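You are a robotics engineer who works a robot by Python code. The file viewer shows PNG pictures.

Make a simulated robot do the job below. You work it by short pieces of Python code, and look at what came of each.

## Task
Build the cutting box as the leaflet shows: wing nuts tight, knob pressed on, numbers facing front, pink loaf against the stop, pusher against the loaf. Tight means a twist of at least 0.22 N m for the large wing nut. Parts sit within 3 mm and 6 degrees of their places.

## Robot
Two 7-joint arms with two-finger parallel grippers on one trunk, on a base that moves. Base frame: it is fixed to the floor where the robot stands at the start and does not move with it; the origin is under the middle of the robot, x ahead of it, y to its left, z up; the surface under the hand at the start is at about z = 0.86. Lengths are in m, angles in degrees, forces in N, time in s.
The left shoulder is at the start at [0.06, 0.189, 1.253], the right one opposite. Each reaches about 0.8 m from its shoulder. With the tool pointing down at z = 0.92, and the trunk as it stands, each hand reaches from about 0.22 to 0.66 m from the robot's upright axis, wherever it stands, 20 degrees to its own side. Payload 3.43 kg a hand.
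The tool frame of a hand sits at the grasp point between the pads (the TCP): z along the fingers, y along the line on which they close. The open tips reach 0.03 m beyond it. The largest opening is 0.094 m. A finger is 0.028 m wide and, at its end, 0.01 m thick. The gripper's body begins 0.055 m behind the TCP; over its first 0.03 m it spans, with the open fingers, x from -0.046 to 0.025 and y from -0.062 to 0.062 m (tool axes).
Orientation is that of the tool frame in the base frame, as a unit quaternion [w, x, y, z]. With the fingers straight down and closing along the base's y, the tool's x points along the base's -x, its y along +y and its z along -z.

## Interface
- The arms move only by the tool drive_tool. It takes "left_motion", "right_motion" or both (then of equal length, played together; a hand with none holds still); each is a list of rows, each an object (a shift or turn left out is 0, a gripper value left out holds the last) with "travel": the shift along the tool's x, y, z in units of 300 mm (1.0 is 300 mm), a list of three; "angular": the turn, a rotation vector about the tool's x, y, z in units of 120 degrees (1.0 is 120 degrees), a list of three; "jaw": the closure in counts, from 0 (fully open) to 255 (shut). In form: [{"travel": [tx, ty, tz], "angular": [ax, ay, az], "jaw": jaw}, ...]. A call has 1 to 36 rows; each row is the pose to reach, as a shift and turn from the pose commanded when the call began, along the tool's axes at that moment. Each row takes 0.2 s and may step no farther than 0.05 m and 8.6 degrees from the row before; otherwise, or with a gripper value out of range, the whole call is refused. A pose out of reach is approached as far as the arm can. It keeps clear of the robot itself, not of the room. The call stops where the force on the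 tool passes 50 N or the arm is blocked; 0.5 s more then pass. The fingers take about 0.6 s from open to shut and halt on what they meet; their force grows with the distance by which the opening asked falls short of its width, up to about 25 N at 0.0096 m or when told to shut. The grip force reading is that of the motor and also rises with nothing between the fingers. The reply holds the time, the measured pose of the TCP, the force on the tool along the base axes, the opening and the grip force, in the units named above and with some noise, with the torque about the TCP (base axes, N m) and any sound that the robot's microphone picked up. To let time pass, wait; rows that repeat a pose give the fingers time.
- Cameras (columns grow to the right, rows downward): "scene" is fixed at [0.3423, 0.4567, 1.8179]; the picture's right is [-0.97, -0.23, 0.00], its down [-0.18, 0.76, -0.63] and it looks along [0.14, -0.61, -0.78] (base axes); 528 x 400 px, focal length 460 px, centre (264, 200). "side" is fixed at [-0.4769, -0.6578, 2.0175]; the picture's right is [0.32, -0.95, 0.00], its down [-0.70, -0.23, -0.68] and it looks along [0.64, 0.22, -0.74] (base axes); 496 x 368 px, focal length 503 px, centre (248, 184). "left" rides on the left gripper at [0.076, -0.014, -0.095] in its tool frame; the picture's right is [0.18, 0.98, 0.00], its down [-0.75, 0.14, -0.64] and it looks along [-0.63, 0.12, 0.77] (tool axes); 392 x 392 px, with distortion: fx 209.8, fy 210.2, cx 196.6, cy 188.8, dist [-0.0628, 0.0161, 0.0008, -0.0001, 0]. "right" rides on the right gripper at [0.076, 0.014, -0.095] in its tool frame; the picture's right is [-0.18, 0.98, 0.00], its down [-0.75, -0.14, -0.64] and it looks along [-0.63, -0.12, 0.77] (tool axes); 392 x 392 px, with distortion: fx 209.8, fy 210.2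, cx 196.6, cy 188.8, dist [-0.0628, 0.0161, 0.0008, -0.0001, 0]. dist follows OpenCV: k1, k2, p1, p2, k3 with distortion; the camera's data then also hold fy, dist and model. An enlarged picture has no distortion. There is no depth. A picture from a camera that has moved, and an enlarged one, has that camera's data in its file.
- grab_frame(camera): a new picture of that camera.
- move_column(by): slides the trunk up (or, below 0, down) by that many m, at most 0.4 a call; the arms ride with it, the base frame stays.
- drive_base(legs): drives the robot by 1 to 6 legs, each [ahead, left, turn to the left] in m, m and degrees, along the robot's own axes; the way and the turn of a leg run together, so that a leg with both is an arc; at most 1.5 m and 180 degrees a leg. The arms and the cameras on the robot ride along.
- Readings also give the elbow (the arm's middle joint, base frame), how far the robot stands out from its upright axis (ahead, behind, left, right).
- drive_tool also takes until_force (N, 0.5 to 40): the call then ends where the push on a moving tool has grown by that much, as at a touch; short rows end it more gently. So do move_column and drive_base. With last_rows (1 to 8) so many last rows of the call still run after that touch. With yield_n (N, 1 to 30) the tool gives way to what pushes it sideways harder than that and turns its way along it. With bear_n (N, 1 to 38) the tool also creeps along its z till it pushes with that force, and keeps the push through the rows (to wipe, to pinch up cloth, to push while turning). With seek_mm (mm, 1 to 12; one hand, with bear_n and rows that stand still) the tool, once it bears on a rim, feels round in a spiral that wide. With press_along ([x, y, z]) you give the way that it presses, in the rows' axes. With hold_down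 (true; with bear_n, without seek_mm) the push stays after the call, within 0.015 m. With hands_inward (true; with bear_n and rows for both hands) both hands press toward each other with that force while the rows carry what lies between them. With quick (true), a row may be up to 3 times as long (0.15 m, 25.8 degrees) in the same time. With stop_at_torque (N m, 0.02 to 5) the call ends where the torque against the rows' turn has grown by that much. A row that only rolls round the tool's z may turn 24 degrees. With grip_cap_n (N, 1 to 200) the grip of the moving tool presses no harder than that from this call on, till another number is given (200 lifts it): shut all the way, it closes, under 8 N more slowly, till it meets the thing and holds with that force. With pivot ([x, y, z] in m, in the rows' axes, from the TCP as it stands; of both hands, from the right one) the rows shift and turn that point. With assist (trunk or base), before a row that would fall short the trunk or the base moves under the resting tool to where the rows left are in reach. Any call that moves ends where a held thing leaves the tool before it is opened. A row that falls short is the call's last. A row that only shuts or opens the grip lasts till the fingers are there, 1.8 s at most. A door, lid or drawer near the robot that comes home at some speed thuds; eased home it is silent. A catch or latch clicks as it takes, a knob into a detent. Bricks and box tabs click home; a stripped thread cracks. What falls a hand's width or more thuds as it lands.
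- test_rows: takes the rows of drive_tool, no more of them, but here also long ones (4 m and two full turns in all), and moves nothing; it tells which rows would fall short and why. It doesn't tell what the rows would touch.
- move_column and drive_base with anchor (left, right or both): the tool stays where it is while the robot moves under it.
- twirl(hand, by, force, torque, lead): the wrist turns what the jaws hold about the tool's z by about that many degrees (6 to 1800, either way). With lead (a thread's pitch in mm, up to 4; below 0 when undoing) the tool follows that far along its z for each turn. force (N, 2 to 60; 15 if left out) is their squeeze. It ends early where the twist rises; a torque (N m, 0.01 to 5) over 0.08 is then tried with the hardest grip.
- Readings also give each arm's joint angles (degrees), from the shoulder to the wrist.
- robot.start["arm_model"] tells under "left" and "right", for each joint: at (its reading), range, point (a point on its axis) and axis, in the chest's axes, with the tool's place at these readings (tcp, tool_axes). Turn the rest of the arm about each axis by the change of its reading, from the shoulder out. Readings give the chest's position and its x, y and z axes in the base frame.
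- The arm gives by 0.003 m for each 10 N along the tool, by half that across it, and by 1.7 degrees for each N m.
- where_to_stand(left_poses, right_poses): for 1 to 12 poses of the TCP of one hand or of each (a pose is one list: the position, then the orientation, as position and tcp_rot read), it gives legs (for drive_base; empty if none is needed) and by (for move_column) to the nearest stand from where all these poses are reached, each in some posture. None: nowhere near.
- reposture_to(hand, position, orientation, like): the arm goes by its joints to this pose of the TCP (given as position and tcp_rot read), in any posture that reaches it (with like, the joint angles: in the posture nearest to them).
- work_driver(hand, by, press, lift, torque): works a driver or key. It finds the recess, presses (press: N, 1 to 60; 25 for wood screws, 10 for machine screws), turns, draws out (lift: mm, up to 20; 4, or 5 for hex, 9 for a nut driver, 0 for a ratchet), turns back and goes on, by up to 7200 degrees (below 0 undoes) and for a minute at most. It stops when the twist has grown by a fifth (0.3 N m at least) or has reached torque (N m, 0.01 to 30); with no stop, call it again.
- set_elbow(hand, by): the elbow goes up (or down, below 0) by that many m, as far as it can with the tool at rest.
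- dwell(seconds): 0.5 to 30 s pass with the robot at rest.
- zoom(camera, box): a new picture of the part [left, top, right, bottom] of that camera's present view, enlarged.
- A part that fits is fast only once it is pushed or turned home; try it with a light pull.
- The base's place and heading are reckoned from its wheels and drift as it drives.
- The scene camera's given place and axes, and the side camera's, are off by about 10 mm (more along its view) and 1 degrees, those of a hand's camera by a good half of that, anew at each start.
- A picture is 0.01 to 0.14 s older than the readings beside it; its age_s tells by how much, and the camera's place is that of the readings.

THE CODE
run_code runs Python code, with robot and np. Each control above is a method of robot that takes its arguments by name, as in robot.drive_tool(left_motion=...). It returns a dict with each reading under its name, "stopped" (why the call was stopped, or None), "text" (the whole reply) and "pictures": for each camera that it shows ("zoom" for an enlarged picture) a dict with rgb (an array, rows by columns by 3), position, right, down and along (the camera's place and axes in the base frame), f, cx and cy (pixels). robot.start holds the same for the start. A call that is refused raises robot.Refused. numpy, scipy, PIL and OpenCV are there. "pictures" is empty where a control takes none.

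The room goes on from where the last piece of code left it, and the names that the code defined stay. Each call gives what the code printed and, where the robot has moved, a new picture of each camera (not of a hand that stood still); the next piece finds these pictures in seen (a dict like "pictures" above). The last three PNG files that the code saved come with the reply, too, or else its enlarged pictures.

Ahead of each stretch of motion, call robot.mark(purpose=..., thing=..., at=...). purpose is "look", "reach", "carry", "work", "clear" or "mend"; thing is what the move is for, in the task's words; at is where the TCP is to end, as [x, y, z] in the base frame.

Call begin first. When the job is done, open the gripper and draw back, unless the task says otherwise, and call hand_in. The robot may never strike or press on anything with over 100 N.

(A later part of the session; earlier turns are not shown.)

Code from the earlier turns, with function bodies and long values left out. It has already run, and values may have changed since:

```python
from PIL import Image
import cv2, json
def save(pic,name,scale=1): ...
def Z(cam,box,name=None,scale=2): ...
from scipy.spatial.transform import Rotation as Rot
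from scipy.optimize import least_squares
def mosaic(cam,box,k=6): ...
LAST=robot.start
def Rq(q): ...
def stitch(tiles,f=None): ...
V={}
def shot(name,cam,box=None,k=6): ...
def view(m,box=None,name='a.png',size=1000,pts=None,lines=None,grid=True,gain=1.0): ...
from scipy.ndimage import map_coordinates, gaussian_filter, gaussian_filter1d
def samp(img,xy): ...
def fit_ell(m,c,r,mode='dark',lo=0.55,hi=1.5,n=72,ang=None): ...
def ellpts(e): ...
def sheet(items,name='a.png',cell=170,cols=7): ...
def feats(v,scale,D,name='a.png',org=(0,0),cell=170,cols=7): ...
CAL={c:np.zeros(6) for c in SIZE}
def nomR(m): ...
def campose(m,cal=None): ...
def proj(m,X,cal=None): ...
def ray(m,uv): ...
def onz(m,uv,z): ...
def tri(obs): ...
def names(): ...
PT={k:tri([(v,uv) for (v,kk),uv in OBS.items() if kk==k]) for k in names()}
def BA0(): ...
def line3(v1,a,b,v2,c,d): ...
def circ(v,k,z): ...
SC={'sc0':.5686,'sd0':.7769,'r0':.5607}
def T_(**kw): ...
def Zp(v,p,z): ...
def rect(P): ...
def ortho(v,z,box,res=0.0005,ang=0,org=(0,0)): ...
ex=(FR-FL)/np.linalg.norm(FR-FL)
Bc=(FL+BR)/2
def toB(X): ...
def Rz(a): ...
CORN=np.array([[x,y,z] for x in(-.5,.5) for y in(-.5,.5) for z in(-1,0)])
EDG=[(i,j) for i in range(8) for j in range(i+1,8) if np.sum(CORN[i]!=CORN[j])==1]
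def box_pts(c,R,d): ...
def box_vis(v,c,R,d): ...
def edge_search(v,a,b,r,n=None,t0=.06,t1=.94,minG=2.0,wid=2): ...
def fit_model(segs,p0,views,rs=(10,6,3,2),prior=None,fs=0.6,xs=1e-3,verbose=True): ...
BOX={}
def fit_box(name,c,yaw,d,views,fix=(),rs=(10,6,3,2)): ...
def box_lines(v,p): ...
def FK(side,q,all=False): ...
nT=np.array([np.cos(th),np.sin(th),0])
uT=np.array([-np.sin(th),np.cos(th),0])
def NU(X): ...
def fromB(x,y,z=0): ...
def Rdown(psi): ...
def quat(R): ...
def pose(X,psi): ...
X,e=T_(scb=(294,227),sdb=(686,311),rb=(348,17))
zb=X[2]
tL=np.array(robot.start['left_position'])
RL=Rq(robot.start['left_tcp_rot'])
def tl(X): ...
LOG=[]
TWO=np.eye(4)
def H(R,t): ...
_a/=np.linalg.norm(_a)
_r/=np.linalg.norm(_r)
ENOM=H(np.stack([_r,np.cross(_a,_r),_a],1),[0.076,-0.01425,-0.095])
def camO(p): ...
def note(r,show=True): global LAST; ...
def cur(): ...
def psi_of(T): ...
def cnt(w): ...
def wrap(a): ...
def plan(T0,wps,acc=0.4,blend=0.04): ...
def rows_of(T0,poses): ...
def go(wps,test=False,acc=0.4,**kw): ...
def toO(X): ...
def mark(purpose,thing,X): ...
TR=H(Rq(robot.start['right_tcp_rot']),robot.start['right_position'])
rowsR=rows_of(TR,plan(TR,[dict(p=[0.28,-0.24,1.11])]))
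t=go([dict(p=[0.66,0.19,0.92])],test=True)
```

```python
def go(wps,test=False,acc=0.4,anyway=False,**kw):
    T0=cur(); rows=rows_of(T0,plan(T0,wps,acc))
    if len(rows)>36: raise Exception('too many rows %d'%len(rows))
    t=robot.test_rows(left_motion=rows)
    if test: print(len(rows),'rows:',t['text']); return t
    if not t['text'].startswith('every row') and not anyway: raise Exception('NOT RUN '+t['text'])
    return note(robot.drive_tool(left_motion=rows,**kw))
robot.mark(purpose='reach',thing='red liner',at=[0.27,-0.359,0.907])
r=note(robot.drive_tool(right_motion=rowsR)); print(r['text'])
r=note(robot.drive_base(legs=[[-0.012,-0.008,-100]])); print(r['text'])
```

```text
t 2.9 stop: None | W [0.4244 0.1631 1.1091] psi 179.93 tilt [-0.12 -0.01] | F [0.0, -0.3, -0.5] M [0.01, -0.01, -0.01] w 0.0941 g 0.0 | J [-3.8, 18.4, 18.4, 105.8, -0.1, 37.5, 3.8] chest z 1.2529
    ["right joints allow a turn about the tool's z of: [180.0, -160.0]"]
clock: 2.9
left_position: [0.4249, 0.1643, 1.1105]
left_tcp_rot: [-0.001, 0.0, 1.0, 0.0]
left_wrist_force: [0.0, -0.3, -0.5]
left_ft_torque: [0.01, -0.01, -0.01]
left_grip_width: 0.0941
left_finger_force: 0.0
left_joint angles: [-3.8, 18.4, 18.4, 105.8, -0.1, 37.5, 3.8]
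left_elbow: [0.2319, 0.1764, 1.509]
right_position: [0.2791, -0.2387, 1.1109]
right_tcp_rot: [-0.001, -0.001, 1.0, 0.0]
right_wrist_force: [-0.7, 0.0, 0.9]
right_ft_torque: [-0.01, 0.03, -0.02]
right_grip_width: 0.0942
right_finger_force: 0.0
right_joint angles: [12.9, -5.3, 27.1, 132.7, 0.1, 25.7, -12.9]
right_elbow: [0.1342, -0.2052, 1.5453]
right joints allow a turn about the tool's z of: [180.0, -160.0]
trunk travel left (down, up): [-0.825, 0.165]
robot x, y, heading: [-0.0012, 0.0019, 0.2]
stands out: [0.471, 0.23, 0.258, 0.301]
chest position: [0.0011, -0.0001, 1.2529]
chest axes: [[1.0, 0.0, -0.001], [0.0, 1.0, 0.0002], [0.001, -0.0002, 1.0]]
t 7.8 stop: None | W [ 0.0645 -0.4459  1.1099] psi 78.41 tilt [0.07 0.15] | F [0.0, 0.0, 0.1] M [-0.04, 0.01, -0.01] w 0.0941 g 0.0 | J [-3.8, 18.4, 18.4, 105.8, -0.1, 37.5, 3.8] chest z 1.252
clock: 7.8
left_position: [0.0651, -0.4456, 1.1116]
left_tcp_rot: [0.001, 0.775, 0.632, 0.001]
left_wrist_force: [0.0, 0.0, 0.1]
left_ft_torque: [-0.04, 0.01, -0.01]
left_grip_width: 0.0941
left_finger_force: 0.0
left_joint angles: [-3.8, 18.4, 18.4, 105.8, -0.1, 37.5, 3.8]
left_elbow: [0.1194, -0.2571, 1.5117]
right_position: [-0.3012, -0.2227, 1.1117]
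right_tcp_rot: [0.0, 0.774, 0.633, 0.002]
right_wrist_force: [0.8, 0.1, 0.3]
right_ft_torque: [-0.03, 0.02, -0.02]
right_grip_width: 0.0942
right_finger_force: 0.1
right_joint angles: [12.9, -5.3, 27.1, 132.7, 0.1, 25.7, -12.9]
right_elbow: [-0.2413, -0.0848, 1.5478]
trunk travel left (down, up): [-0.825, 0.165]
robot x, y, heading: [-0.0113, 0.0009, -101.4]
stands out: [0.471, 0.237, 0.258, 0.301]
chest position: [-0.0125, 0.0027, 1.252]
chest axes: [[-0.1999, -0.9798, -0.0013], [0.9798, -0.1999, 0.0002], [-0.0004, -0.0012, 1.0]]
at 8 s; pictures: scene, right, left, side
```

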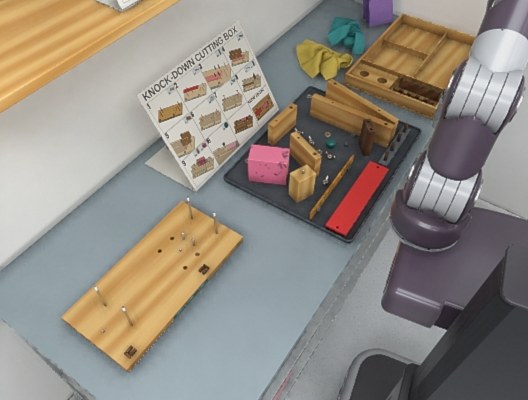

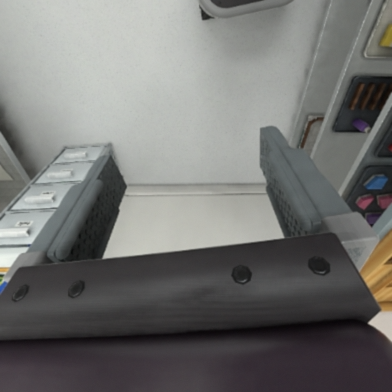

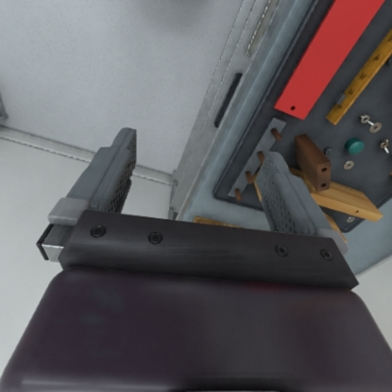

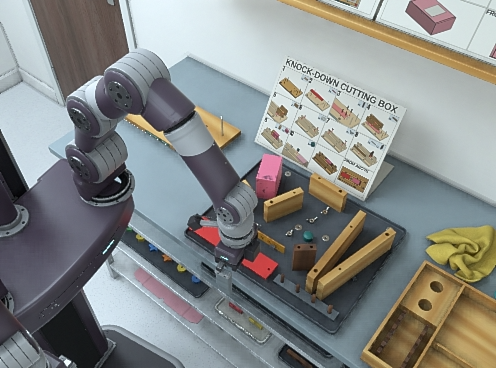

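```python
shot('sc1','scene',[40,60,450,390]); shot('l1','left',[190,0,392,250])
view('sc1',[1080,120,2350,1130],'a.png',1400); view('l1',None,'b.png',1300)
```

```text
a.png origin 1080 120 scale 1.1024
b.png origin 0 0 scale 0.8161
at 8 s; pictures: a.png, b.png
```

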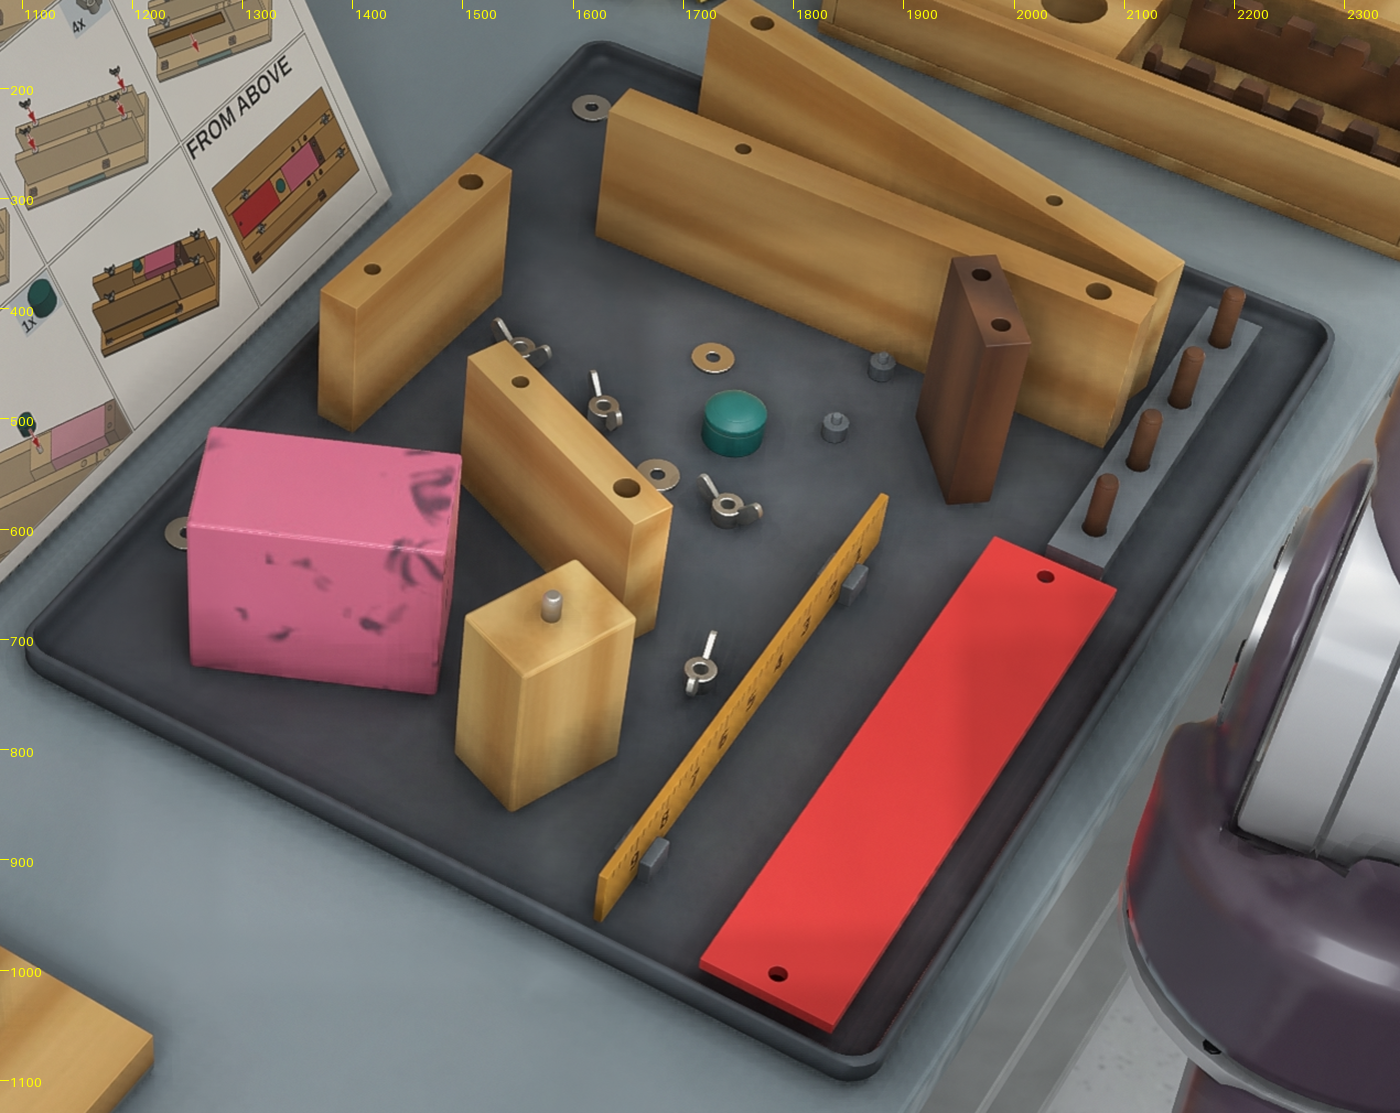

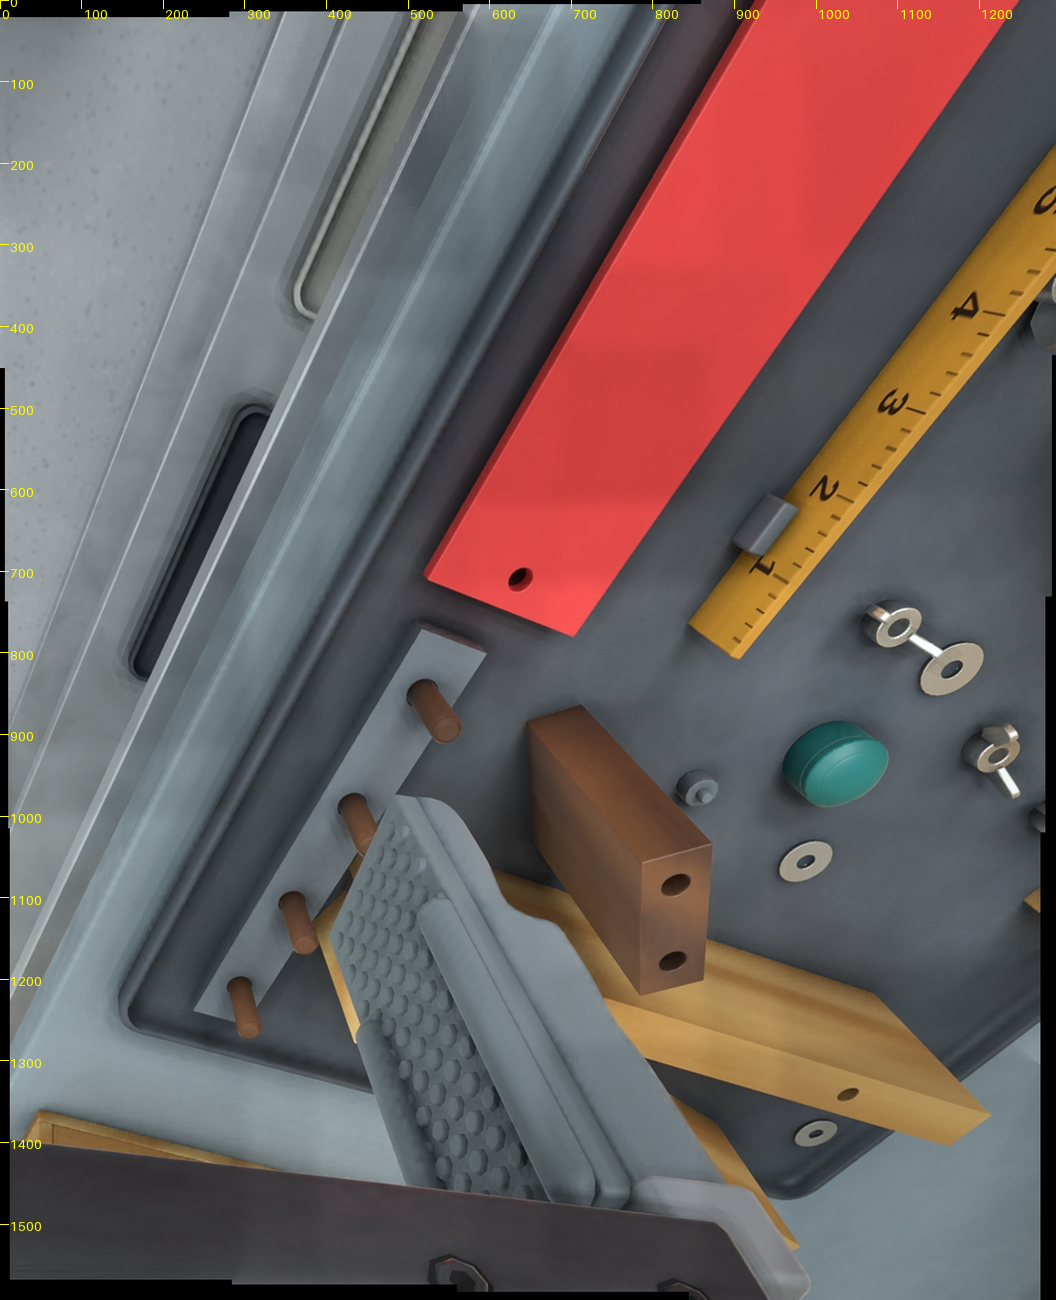

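```python
ZB=float(Bc[2]); ZF=0.8630; YB=float(np.arctan2(ex[1],ex[0]))
OBJ={}
def obj(name,c,yaw,d,holes=(),edges=True): OBJ[name]=dict(T=H(Rz(yaw),c),d=np.array(d,float),holes=list(holes),edges=edges)
obj('board',Bc,YB,[.4,.2,.02],[(.05,.0405,.0109),(.05,-.0405,.0109),(.095,.0405,.0109),(.095,-.0405,.0109)])
def wall(name,big,small,L,xb):
    # local x runs as on the board (left to right); xb: big hole's x from the centre
    b,s=PT[big],PT[small]; u=(b-s)/np.linalg.norm(b-s)*np.sign(xb); sp=round(np.linalg.norm(b-s)/.005)*.005
    mid=(b+s)/2; xs=xb-np.sign(xb)*sp; c=mid-u*(xb+xs)/2
    obj(name,c,np.arctan2(u[1],u[0]),[L,.0199,.075],[(xb,0,.0113),(xs,0,.0075)]); print(name,c-BOX[name][:3])
wall('L1','L1b','L1s',.2634,.10825); wall('L2','L2b','L2s',.2634,.10825); wall('S1','S1b','S1s',.1183,-.04075); wall('S2','S2b','S2s',.1183,-.04075)
u=PT['liR']-PT['liL']; obj('liner',(PT['liR']+PT['liL'])/2,np.arctan2(u[1],u[0]),[.27,.057,.005],[(-.125,0,.0075),(.125,0,.0075)])
u=PT['sta']-PT['stb']; obj('stop',(PT['sta']+PT['stb'])/2,np.arctan2(u[1],u[0]),[.0568,.0199,.095],[(-.016,0,.0083),(.016,0,.0083)])
for k in('pusher','loaf'): obj(k,BOX[k][:3],BOX[k][3],BOX[k][4:])
for k in('W1','W2','W3','W4'): obj(k,PT[k],0,[.012,.012,.0018],[(0,0,.0198)],edges=False)
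def grip_boxes(T,w):
    B=[]
    for s in(-1,1):
        B+=[(T@H(np.eye(3),[0,s*(w/2+.005),.031]),np.array([.030,.012,.03])),(T@H(np.eye(3),[0,s*(w/2+.0075),.008]),np.array([.036,.018,.075]))]
    B.append((T@H(np.eye(3),[0,0,-.053]),np.array([.052,.104,.09])))
    return B
def hidden(P,X,boxes,eps=.0012):
    hid=np.zeros(len(X),bool)
    for T,d in boxes:
        R=T[:3,:3]; p=R.T@(P-T[:3,3]); q=(X-T[:3,3])@R; v=q-p; v[np.abs(v)<1e-12]=1e-12
        lo=np.array([-d[0]/2,-d[1]/2,-d[2]])+.0002; hi=np.array([d[0]/2,d[1]/2,0])-.0002
        t1=(lo-p)/v; t2=(hi-p)/v; tn=np.minimum(t1,t2).max(1); tf=np.maximum(t1,t2).min(1)
        hid|=(tn<tf)&(tf>0)&(tn<1-eps/np.linalg.norm(v,axis=1))
    return hid
def local_samples(o,P,step=.005):
    T=o['T']; d=o['d']; l=T[:3,:3].T@(P-T[:3,3]); X=[];U=[];Wt=[]
    if o['edges']:
        for i,j in EDG:
            vis=0
            for ax in range(3):
                if CORN[i,ax]==CORN[j,ax]:
                    s=1 if CORN[i,ax]>=0 else -1; vis+= s*(l[ax]-CORN[i,ax]*d[ax])>0
            if not vis or (o.get('nobottom') and CORN[i,2]==-1 and CORN[j,2]==-1): continue
            a,b=CORN[i]*d,CORN[j]*d; L=np.linalg.norm(b-a)
            if L<.008: continue
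            n=int(np.clip(L/step,4,50))
            for t in np.linspace(.002/L,1-.002/L,n): X.append(a+t*(b-a)); U.append((b-a)/L); Wt.append(1. if vis==1 else .6)
    for x,y,D in o['holes']:
        for t in np.linspace(0,2*np.pi,20,endpoint=False): X.append([x+D/2*np.cos(t),y+D/2*np.sin(t),0]); U.append([-np.sin(t),np.cos(t),0]); Wt.append(1.6)
    for x,y,z0,z1,D in o.get('cyl',[]):
        v=l[:2]-[x,y]; L=np.linalg.norm(v); a=np.arctan2(v[1],v[0]); b=np.arccos(min(1,D/2/L))
        for s in(-1,1):
            for z in np.linspace(z0,z1,max(4,int((z1-z0)/.003))): X.append([x+D/2*np.cos(a+s*b),y+D/2*np.sin(a+s*b),z]); U.append([0,0,1]); Wt.append(1.)
    return np.array(X,float).reshape(-1,3),np.array(U,float).reshape(-1,3),np.array(Wt)
_campose=campose
def campose(m,cal=None):
    if isinstance(m,str): m=V[m]
    if 'C' in m: return m['C'][:3,3],m['C'][:3,:3]
    return _campose(m,cal)
def Ecal(): return ENOM@H(Rot.from_rotvec(CAL['left'][3:]).as_matrix(),CAL['left'][:3])
def samples(m,names,occl=None):
    P,R=campose(m); Hh,Ww=m['rgb'].shape[:2]; out=[]
    boxes=[(o['T'],o['d']) for k,o in OBJ.items()]
    if m['cam']=='left': boxes+=grip_boxes(H(R,P)@np.linalg.inv(Ecal()),m['w'])
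    elif m.get('tool') is not None: boxes+=grip_boxes(m['tool'],m['w'])
    for k in names:
        o=OBJ[k]; X,U,Wt=local_samples(o,P)
        if not len(X): continue
        Xw=X@o['T'][:3,:3].T+o['T'][:3,3]; ok=((Xw-P)@R[:,2]>.02); uv=proj(m,Xw)
        ok&=(uv[:,0]>14)&(uv[:,0]<Ww-14)&(uv[:,1]>14)&(uv[:,1]<Hh-14)&~hidden(P,Xw,boxes)
        if ok.any(): out.append((k,X[ok],U[ok],Wt[ok]))
    return out
def search(m,uv,tg,r,minG=1.5):
    nr=np.stack([-tg[:,1],tg[:,0]],1); s=np.arange(-r-3,r+3.01,.25 if r<8 else .5); ds=s[1]-s[0]
    S=sum(samp(m['rgb'],uv[:,None]+s[None,:,None]*nr[:,None]+w*tg[:,None]) for w in(-1.5,0,1.5))/3
    G=np.linalg.norm(gaussian_filter1d(S,1/ds,axis=1,order=1,mode='nearest'),axis=-1)/ds
    pk=np.zeros_like(G); pk[:,1:-1]=np.where((G[:,1:-1]>=G[:,:-2])&(G[:,1:-1]>=G[:,2:]),G[:,1:-1],0)
    sc=np.minimum(pk,14)*np.exp(-.5*(s/(r*.9))**2); sc[:,np.abs(s)>r]=0
    k=sc.argmax(1); ii=np.arange(len(uv)); ok=pk[ii,k]>minG
    return uv+s[k][:,None]*nr,nr,ok
def dH(p,about): R=Rot.from_rotvec(p[3:6]).as_matrix(); return H(R,about-R@about+p[:3])
def pj(m,C,X): x=(X-C[:3,3])@C[:3,:3]; return x[:,:2]/x[:,2:]*m['f']+[m['cx'],m['cy']]
def camH(m): P,R=campose(m); return H(R,P)
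def match(m,names,r):
    S=samples(m,names); C=camH(m); out=[]
    for k,X,U,Wt in S:
        T=OBJ[k]['T']; Xw=X@T[:3,:3].T+T[:3,3]; uv=pj(m,C,Xw); tg=pj(m,C,Xw+1e-4*U@T[:3,:3].T)-uv; tg/=np.linalg.norm(tg,axis=1,keepdims=True)+1e-12
        q,nr,ok=search(m,uv,tg,r); out.append((k,X[ok],Xw[ok],q[ok],nr[ok],Wt[ok]))
    return out
def coarse(m,names,rng=.02,ang=0,step=.001):
    S=samples(m,names); X=np.concatenate([x@OBJ[k]['T'][:3,:3].T+OBJ[k]['T'][:3,3] for k,x,u,w in S]); U=np.concatenate([u@OBJ[k]['T'][:3,:3].T for k,x,u,w in S])
    g=cv2.GaussianBlur(cv2.resize(m['rgb'],None,fx=.5,fy=.5,interpolation=cv2.INTER_AREA).astype(np.float32),(0,0),1.2)
    gx=cv2.Sobel(g,-1,1,0)/8; gy=cv2.Sobel(g,-1,0,1)/8; mag=np.sqrt((gx**2+gy**2).sum(-1)); sc=np.minimum(mag,4)/(mag+1e-3)/(mag+1e-3)
    Jxx,Jxy,Jyy=[cv2.GaussianBlur(a.sum(-1)*sc,(0,0),1.5) for a in(gx*gx,gx*gy,gy*gy)]
    C=camH(m); uv=pj(m,C,X); tg=pj(m,C,X+1e-4*U)-uv; tg/=np.linalg.norm(tg,axis=1,keepdims=True); nx,ny=-tg[:,1],tg[:,0]; best=(-1,None); ab=X.mean(0)
    for a in np.radians(np.arange(-ang,ang+.01,.5)):
        for dx in np.arange(-rng,rng+1e-6,step):
            for dy in np.arange(-rng,rng+1e-6,step):
                C2=dH(np.array([dx,dy,0,0,0,a]),ab)@C; q=(pj(m,C2,X)/2).astype(int); i=np.clip(q[:,1],0,g.shape[0]-1); j=np.clip(q[:,0],0,g.shape[1]-1)
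                s=np.mean(Jxx[i,j]*(nx*nx-ny*ny)+4*Jxy[i,j]*nx*ny+Jyy[i,j]*(ny*ny-nx*nx))
                if s>best[0]: best=(s,C2,(dx,dy,np.degrees(a)))
    m['C']=best[1]; print('  coarse',round(best[0],2),np.round(best[2],4))
def locate(m,names=None,rs=(14,8,4,2.5,2),sig=(.02,.02,.004,.4,.4,3),verbose=True):
    if isinstance(m,str): m=V[m]
    names=names or [k for k in OBJ if not OBJ[k].get('skip')]; C0=camH(m); m['C']=C0.copy(); sg=np.r_[sig[:3],np.radians(sig[3:])]; p=np.zeros(6); ab=C0[:3,3]
    for r in rs:
        M=match(m,names,r); Xw,q,nr,Wt=[np.concatenate([x[i] for x in M]) for i in(2,3,4,5)]; fs=max(.5,r/5)
        def res(p):
            e=((pj(m,dH(p,ab)@C0,Xw)-q)*nr).sum(1); e=np.sign(e)*fs*np.sqrt(np.log1p((e/fs)**2)); return np.r_[e*Wt/1.5,p/sg]
        s=least_squares(res,p,x_scale=1e-3); p=s.x; m['C']=dH(p,ab)@C0
    e=np.abs(((pj(m,m['C'],Xw)-q)*nr).sum(1)); m['M']=M; cov=np.linalg.inv(s.jac.T@s.jac); m['cov']=cov
    if verbose: print('  locate',m['name'],'n',len(e),'med %.2f in %.2f'%(np.median(e),np.mean(e<1)),'shift mm',(p[:3]*1000).round(2),'deg',np.degrees(p[3:]).round(2),'sd mm',(np.sqrt(np.diag(cov))[:3]*1000).round(2),{k:(len(x),round(float(np.median(np.abs(((pj(m,m['C'],xw)-qq)*n).sum(1)))),2)) for k,x,xw,qq,n,w in M if len(x)})
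    return m['C']
def show(m,name='a.png',box=None,size=1100,names=None,pts=None,gain=1.):
    if isinstance(m,str): m=V[m]
    L=[]
    for k,X,U,Wt in samples(m,names or list(OBJ)):
        T=OBJ[k]['T']; Xw=X@T[:3,:3].T+T[:3,3]; Uw=U@T[:3,:3].T*.0005; L+=list(np.stack([proj(m,Xw-Uw),proj(m,Xw+Uw)],1))
    view(m,box,name,size,lines=L,pts=pts,gain=gain)
# refine liner, ruler with the free scene view
fit_box('ruler',[.3449,-.3795,.890],-109.2,[.25,.004,.028],['sd0','r0','sc1'],fix=(),rs=(4,3,2))
coarse(V['l1'],['liner','stop','L1','W1','W2','W3'],.02,1.5,.002); locate('l1'); show('l1','a.png')
print(V['l1']['C']@np.linalg.inv(Ecal())); print(LAST['left_position'])
```

```text
L1 [ 0.      0.0002 -0.0001]
L2 [ 0.      0.0001 -0.0001]
S1 [0.     0.0001 0.0001]
S2 [-0.0001  0.     -0.    ]
  n 408 median px 0.04 in 0.97
ruler [ 0.3428 -0.3798  0.8915] yaw -109.17 [249.2763   3.9131  27.9478] bottom 0.8635
  coarse 2.81 [0.02  0.004 1.5  ]
  locate l1 n 434 med 0.26 in 0.93 shift mm [-5.18  2.42  1.86] deg [ 0.02 -0.34  0.15] sd mm [0.17 0.19 0.24] {'L1': (116, 0.5), 'L2': (19, 0.74), 'S1': (3, 0.5), 'liner': (113, 0.25), 'stop': (123, 0.49), 'W1': (20, 0.25), 'W2': (20, 0.25), 'W3': (20, 0.25)}
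a.png origin 0 0 scale 0.6905
[[ 0.1726  0.985   0.0071  0.0772]
 [ 0.985  -0.1726  0.003  -0.446 ]
 [ 0.0041  0.0065 -1.      1.1118]
 [ 0.      0.      0.      1.    ]]
[0.0651, -0.4456, 1.1116]
at 8 s; pictures: a.png
```

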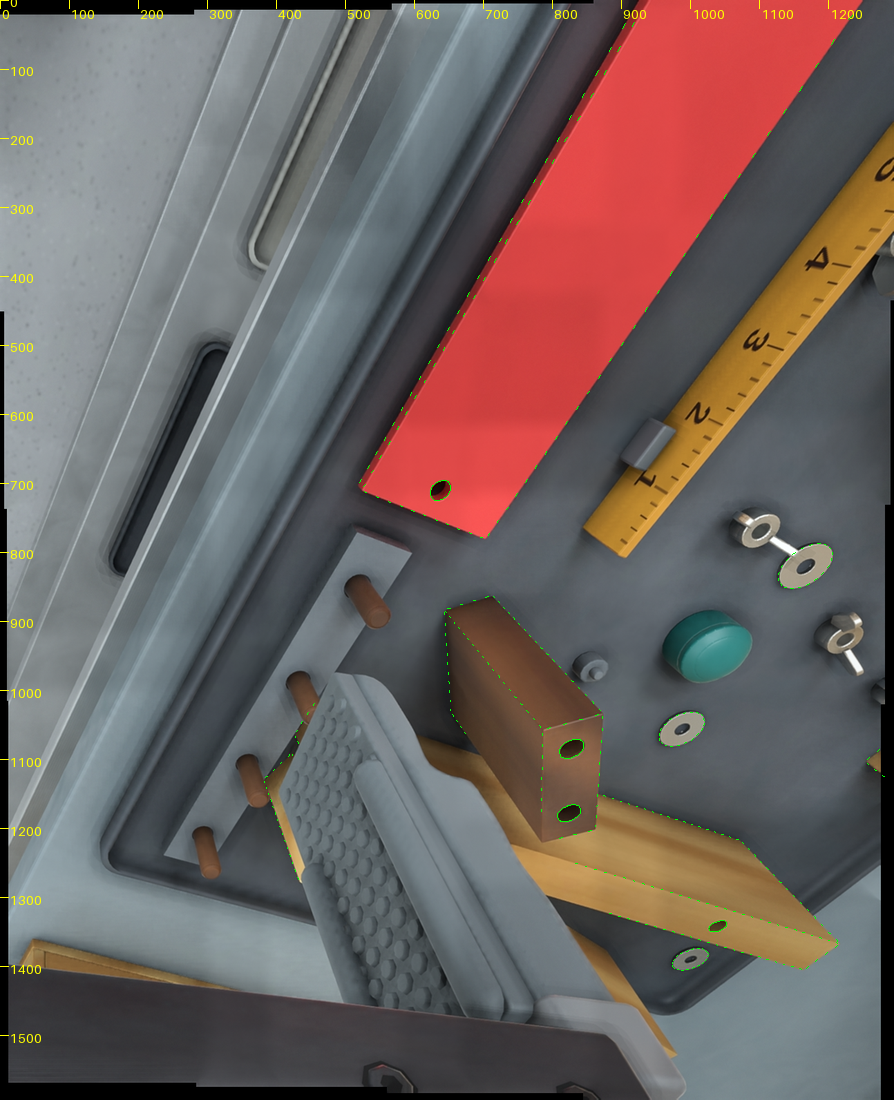

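```python
p=BOX['ruler']; obj('ruler',p[:3],p[3],[.2496,.004,.028])
def TO(r=None): r=r or LAST; return H(Rq(np.array(r['left_tcp_rot'])/np.linalg.norm(r['left_tcp_rot'])),r['left_position'])
def planar(T): return H(Rz(np.arctan2(T[1,0],T[0,0])),T[:3,3])
def upright(T): return H(Rdown(psi_of(T)),T[:3,3])
TW=None
def cur(): return TW.copy()
def setTW(T):
    global TW,TWO
    TW=upright(T); TWO=TW@np.linalg.inv(upright(TO()))
def note(r,show=True,T=None):
    global LAST,TW
    LAST=r
    p=r['pictures'].get('left') if r.get('pictures') else None
    if p is None: p=robot.grab_frame(camera='left')['pictures']['left']
    r['camO']=camO(p); Tr=TWO@TO(r)
    TW=T.copy() if (T is not None and not r['stopped']) else upright(Tr)
    r['TW']=TW.copy(); LOG.append({k:v for k,v in r.items() if k!='pictures'})
    if show:
        print('t %.1f'%r['clock'],'stop:',r['stopped'],'| W',TW[:3,3],'psi %.2f'%psi_of(TW),'read-W mm',((Tr[:3,3]-TW[:3,3])*1000).round(1),'%.2f'%wrap(psi_of(Tr)-psi_of(TW)),'tilt',np.degrees(Tr[:2,2]).round(2),'\n   F',r['left_wrist_force'],'M',r['left_ft_torque'],'w',r['left_grip_width'],'g',r['left_finger_force'],'| J',r['left_joint angles'],'chest z',r['chest position'][2])
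        extra=[l for l in r['text'].split('\n') if not any(l.startswith(k) for k in('clock','left_','right_','trunk tr','robot x','stands','chest','left joints allow'))]
        if extra: print('   ',extra)
    return r
def go(wps,test=False,acc=0.4,anyway=False,hold=0,**kw):
    T0=cur(); P=plan(T0,wps,acc); P+=[P[-1]]*hold; rows=rows_of(T0,P)
    if len(rows)>36: raise Exception('too many rows %d'%len(rows))
    t=robot.test_rows(left_motion=rows)
    if test: print(len(rows),'rows:',t['text']); return t
    if not t['text'].startswith('every row') and not anyway: raise Exception('NOT RUN '+t['text'])
    return note(robot.drive_tool(left_motion=rows,**kw),T=None if any(k in kw for k in('bear_n','yield_n','seek_mm')) else P[-1][0])
HV=[]
def look(name,box=None,k=6,rng=0,ang=0,names=None,fix=True,**kw):
    m=shot(name,'left',box or [0,0,392,262],k); m['TW0']=cur(); m['C']=cur()@Ecal(); m['TO']=TO(); m['camO']=LAST['camO']; m['J']=LAST['left_joint angles']; m['stand']=STAND
    if rng: coarse(m,names or [k for k in OBJ if not OBJ[k].get('skip')],rng,ang,max(.001,rng/10))
    locate(m,names,**kw); T=m['C']@np.linalg.inv(Ecal()); m['T']=T; HV.append(name)
    print('  tool',T[:3,3],'psi %.2f'%psi_of(T),'tilt',np.degrees(T[:2,2]).round(2),'| vs expected mm',((T[:3,3]-cur()[:3,3])*1000).round(2),'%.2f'%wrap(psi_of(T)-psi_of(cur())))
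    if fix: setTW(T)
    return m
STAND=0
def drive(legs,**kw):
    global STAND
    STAND+=1; r=note(robot.drive_base(legs=[[float(x) for x in l] for l in legs],**kw)); print('   odo',r['robot x, y, heading'],'base n,u,heading',basepose()); return r
def basepose():
    x,y,h=LAST['robot x, y, heading']; B=TWO@H(Rz(np.radians(h)),[x,y,0]); return np.r_[NU(B[:3,3]),np.degrees(np.arctan2(B[1,0],B[0,0]))]
def leg_to(n,u,head=-100.):
    b=basepose(); d=(n-b[0])*nT+(u-b[1])*uT; l=Rz(np.radians(b[2])).T@d; return [l[0],l[1],head-b[2] if abs(head-b[2])>1 else 0.]
m=V['l1']; m['TO']=TO(); m['camO']=LAST['camO']; m['J']=LAST['left_joint angles']; m['stand']=0; HV.append('l1')
setTW(m['C']@np.linalg.inv(Ecal())); print(basepose(),leg_to(.065,-.024))
# tray rim and liner thickness
SC['sc1']=.5686
print('rim',line3('sc1',np.array((890,1040))/1.1024+(1080,120),np.array((1320,365))/1.1024+(1080,120),'sd0',np.array((275,693))/.7769,np.array((915,1127))/.7769))
for z in(.870,.873,.876): print(z,NU(onz('sc1',np.array((1100,705))/1.1024+(1080,120),z)),NU(Zp('sd0',(600,912),z)),NU(Zp('r0',(700,148),z)))
lin=OBJ['liner']['T'][:3,3]
mark('reach','red liner',lin+[0,0,.025])
drive([leg_to(.065,-.024)])
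go([dict(p=lin+[0,0,.11],psi=70.85,w=.070)])
```

```text
[ -0.0108  -0.0059 -99.7323] [np.float64(0.03130818804841159), np.float64(0.07134440859406617), 0.0]
rim (array([ 0.3075, -0.1109,  0.8614]), array([-0.3297, -0.9441, -0.0038]))
0.87 [ 0.3307 -0.3256] [ 0.3277 -0.374 ] [ 0.3406 -0.3931]
0.873 [ 0.3302 -0.3229] [ 0.3263 -0.375 ] [ 0.3405 -0.3931]
0.876 [ 0.3296 -0.3201] [ 0.3248 -0.3761] [ 0.3403 -0.3932]
t 9.5 stop: None | W [ 0.1433 -0.4886  1.11  ] psi 79.97 read-W mm [0. 0. 0.] 0.00 tilt [0. 0.] 
   F [-0.3, 0.3, -0.5] M [-0.02, 0.04, 0.01] w 0.0941 g 0.0 | J [-3.8, 18.3, 18.4, 105.9, -0.1, 37.4, 3.8] chest z 1.2529
   odo [0.053, -0.0399, -101.5] base n,u,heading [  0.064   -0.0201 -99.8323]
t 12.2 stop: None | W [ 0.27   -0.3584  0.9907] psi 70.85 read-W mm [-1.1  1.2  2.5] 0.29 tilt [-0.07  0.09] 
   F [-0.9, 0.4, -0.5] M [-0.02, 0.0, 0.06] w 0.0702 g 0.2 | J [20.4, 13.6, 41.8, 123.7, -3.2, 1.0, -26.2] chest z 1.2513
at 12 s; pictures: scene, right, left, side
```

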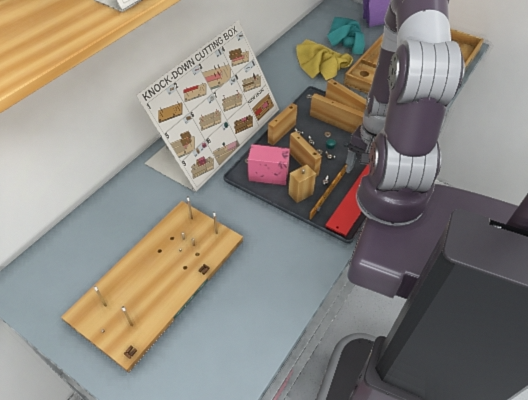

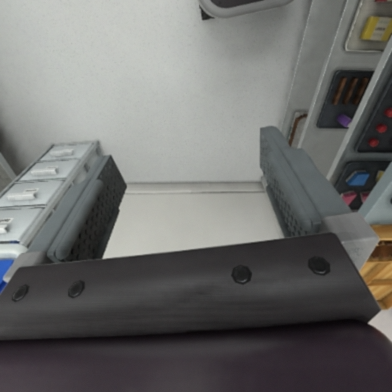

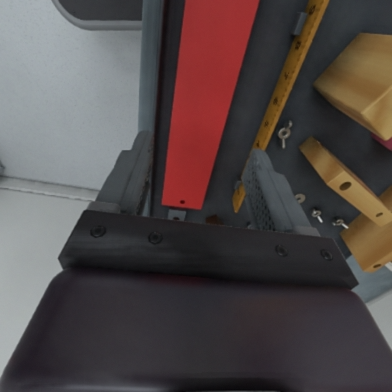

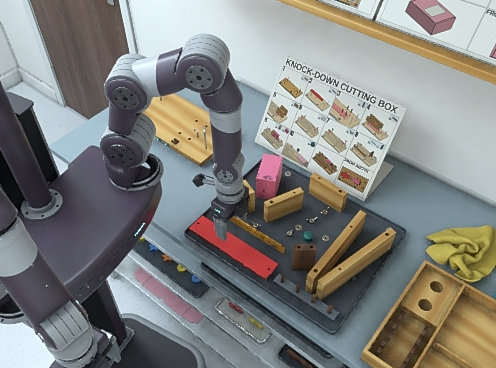

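```python
m=look('l2',[40,0,392,275],rng=.01); show('l2','a.png',size=1400)
shot('sd2','side',[180,150,290,270]); V['sd2']['tool']=cur(); V['sd2']['w']=LAST['left_grip_width']
def tool_lines(v,T,w):
    L=[]
    for s in(-1,1):
        pts=np.array([[-.014,s*w/2,.03],[.014,s*w/2,.03],[.014,s*(w/2+.01),.03],[-.014,s*(w/2+.01),.03],[-.014,s*w/2,.03]]); L.append(proj(v,pts@T[:3,:3].T+T[:3,3]))
    return L
view('sd2',None,'b.png',1400,lines=tool_lines('sd2',cur(),.0702))
view('l2',[300,650,1700,1500],'c.png',1400,lines=tool_lines('l2',V['l2']['T'],.0702))
```

```text
coarse 2.65 [ 0.002 -0.     0.   ]
  locate l2 n 479 med 0.28 in 0.90 shift mm [-3.04  0.38  2.48] deg [ 0.07 -0.46  0.25] sd mm [0.11 0.11 0.09] {'S1': (44, 0.51), 'S2': (157, 0.25), 'liner': (117, 0.25), 'stop': (12, 0.99), 'pusher': (39, 1.22), 'loaf': (5, 1.73), 'ruler': (105, 0.48)}
  tool [ 0.2701 -0.3579  0.993 ] psi 71.10 tilt [0.46 0.08] | vs expected mm [0.13 0.48 2.31] 0.25
a.png origin 0 0 scale 0.6247
b.png origin 0 0 scale 1.9417
c.png origin 300 650 scale 1.0
at 12 s; pictures: a.png, b.png, c.png
```

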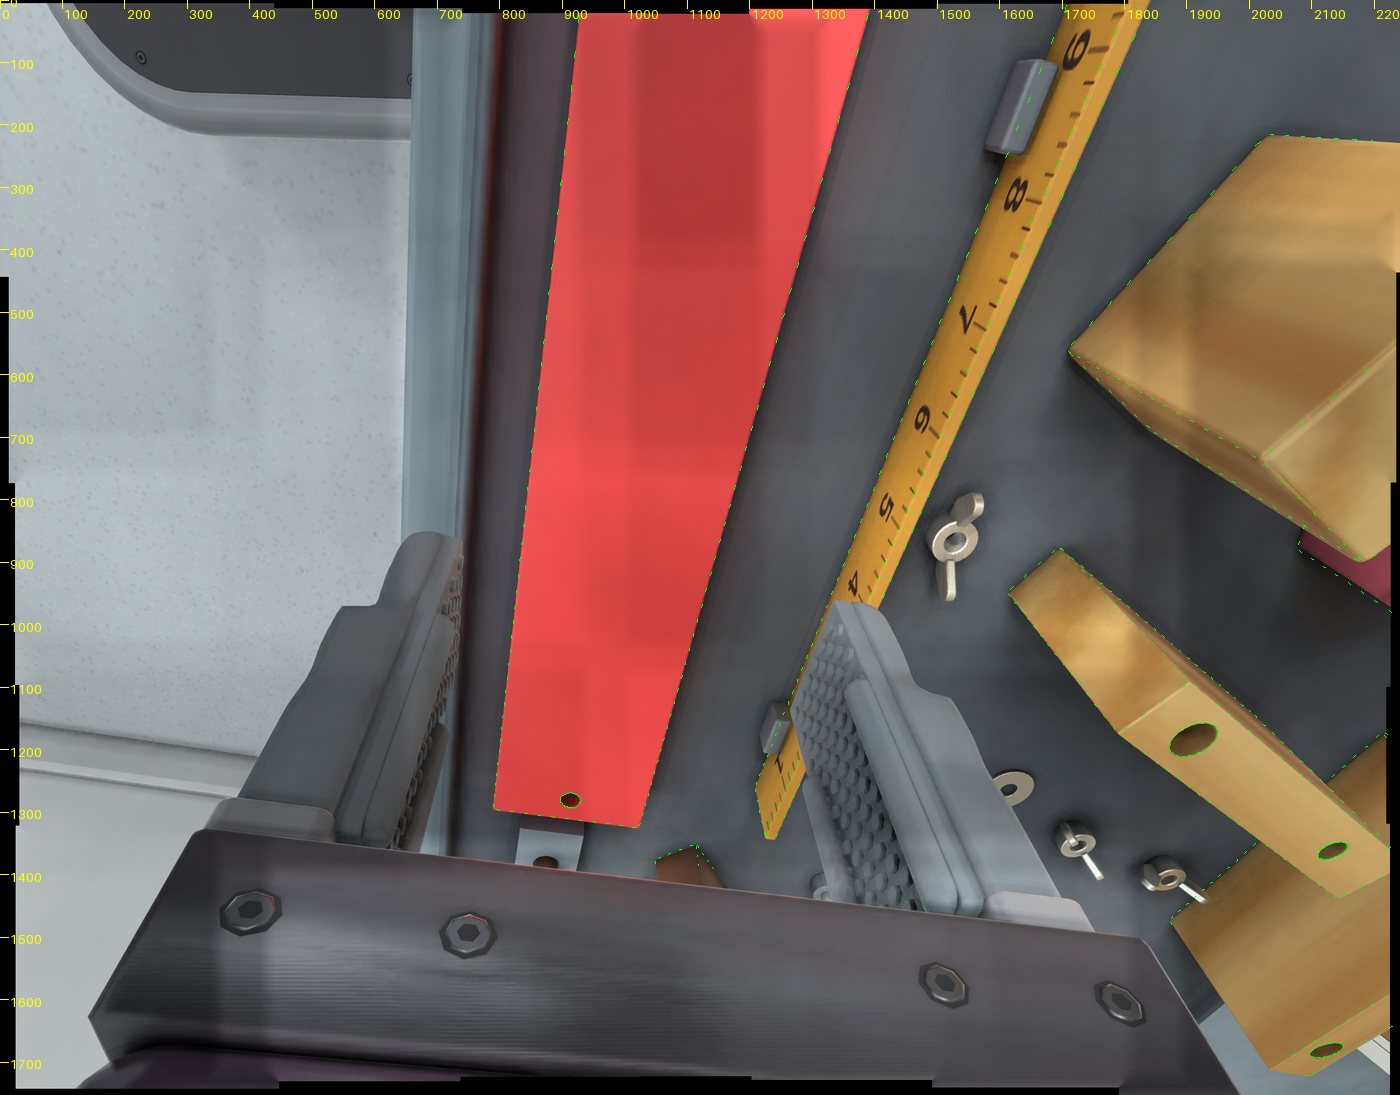

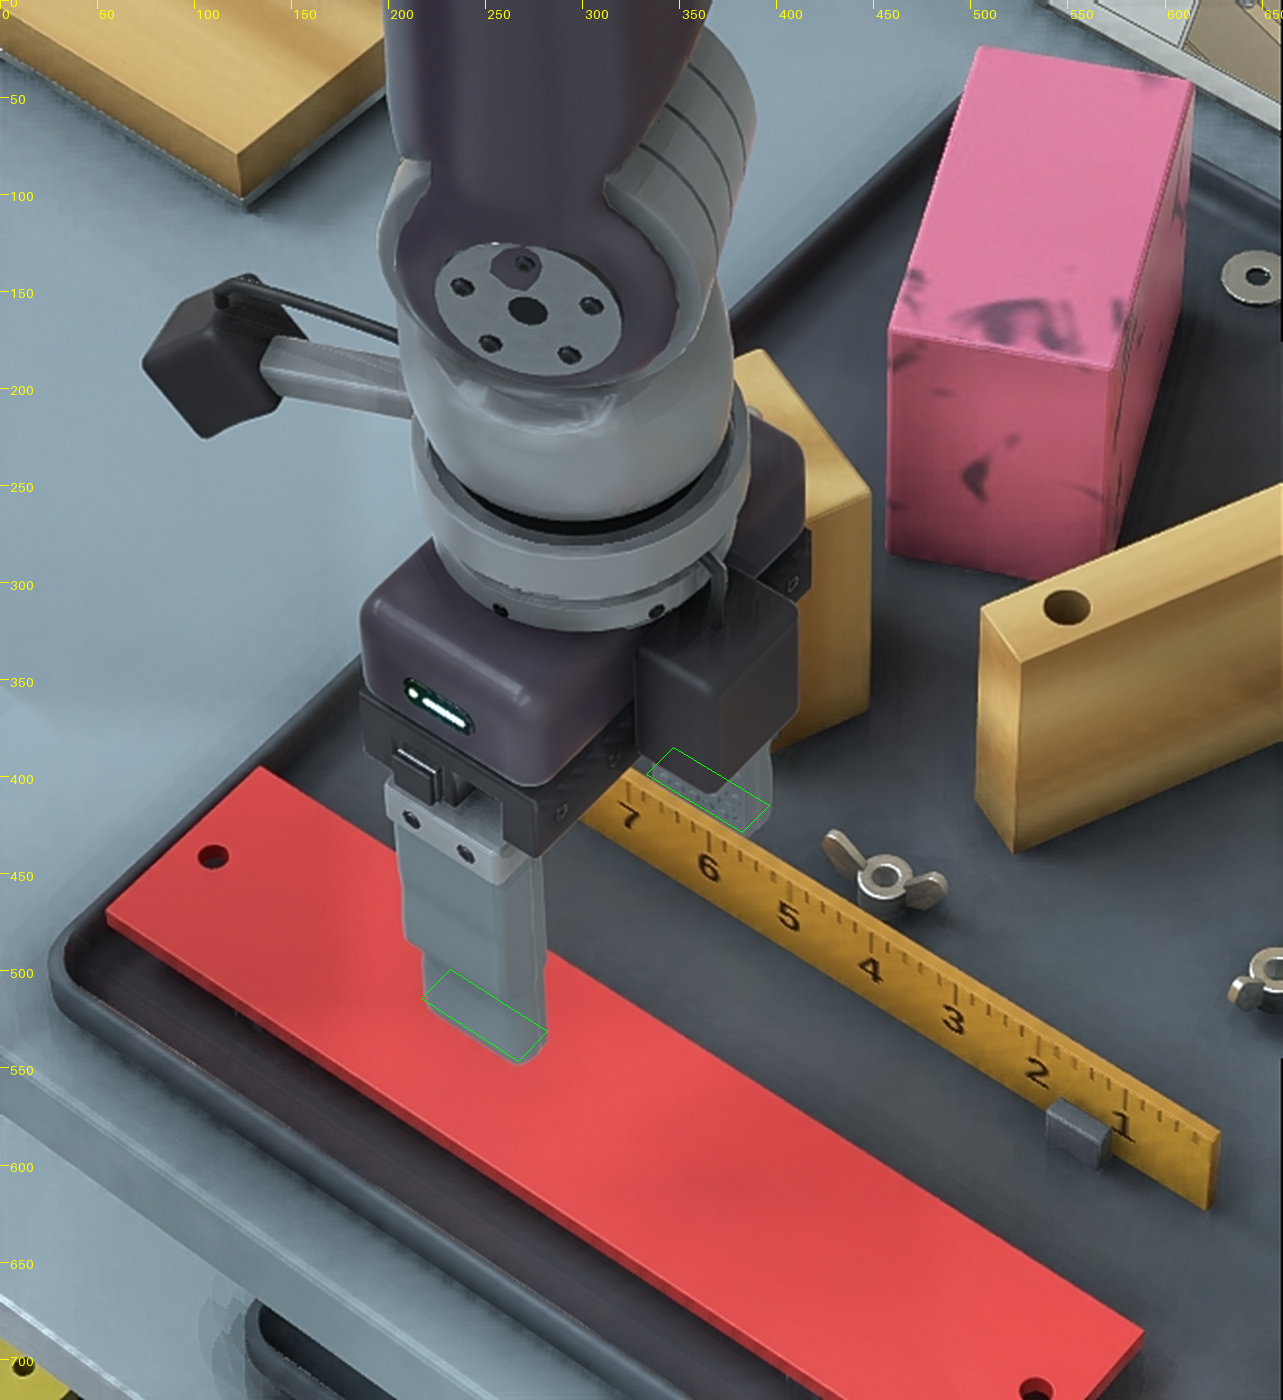

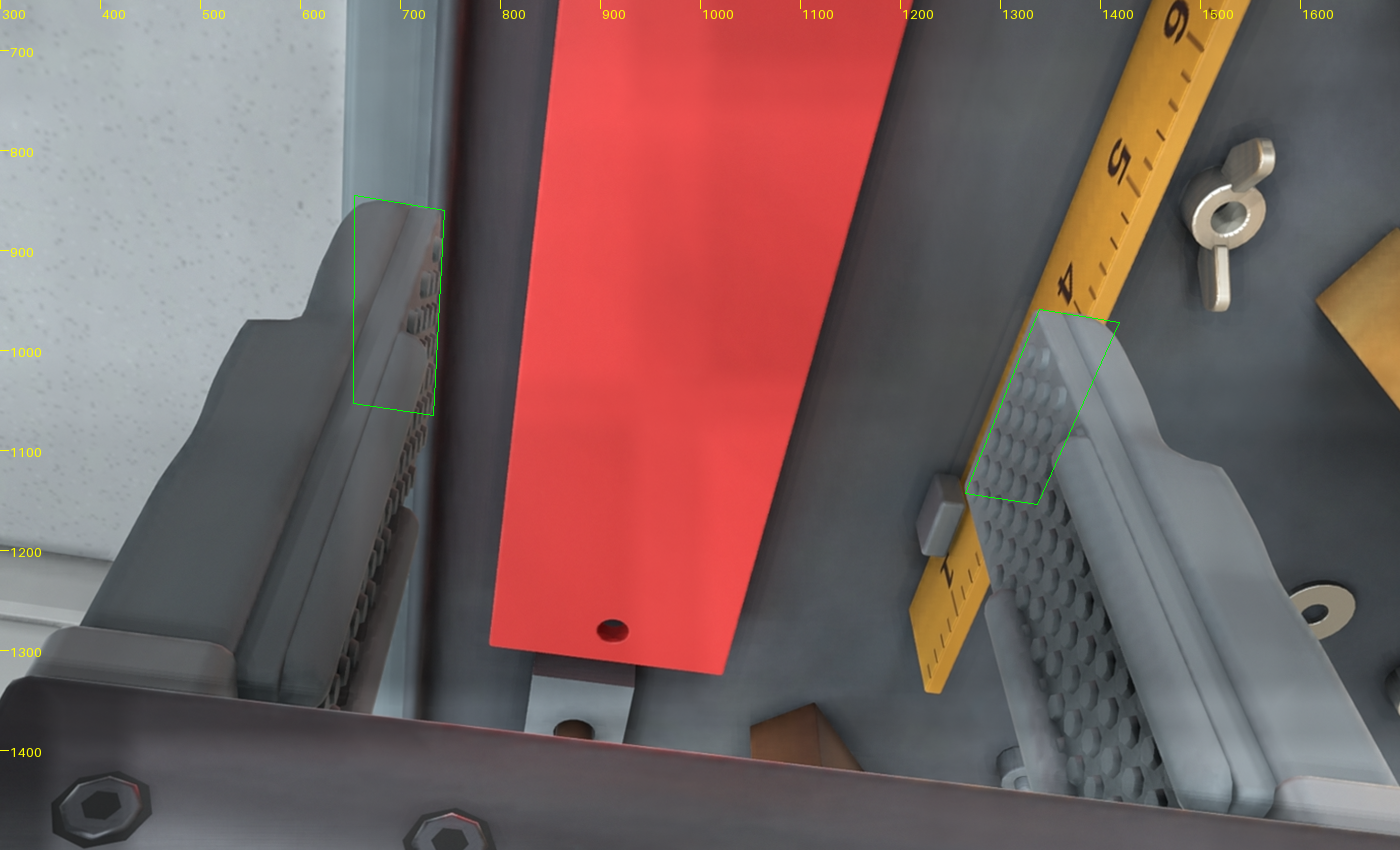

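```python
feats('l2',.6247,dict(g1=(250,912,11),g2=(468,933,11),g3=(944,985,10),g4=(1120,1002,9)),'a.png',cell=300,cols=4)
view('l2',[1200,900,1640,1480],'b.png',1200,gain=1.4); view('l1',[330,930,830,1500],'c.png',1200,gain=1.4)
```

```text
b.png origin 1200 900 scale 2.0
c.png origin 330 930 scale 2.0
at 12 s; pictures: a.png, b.png, c.png
```

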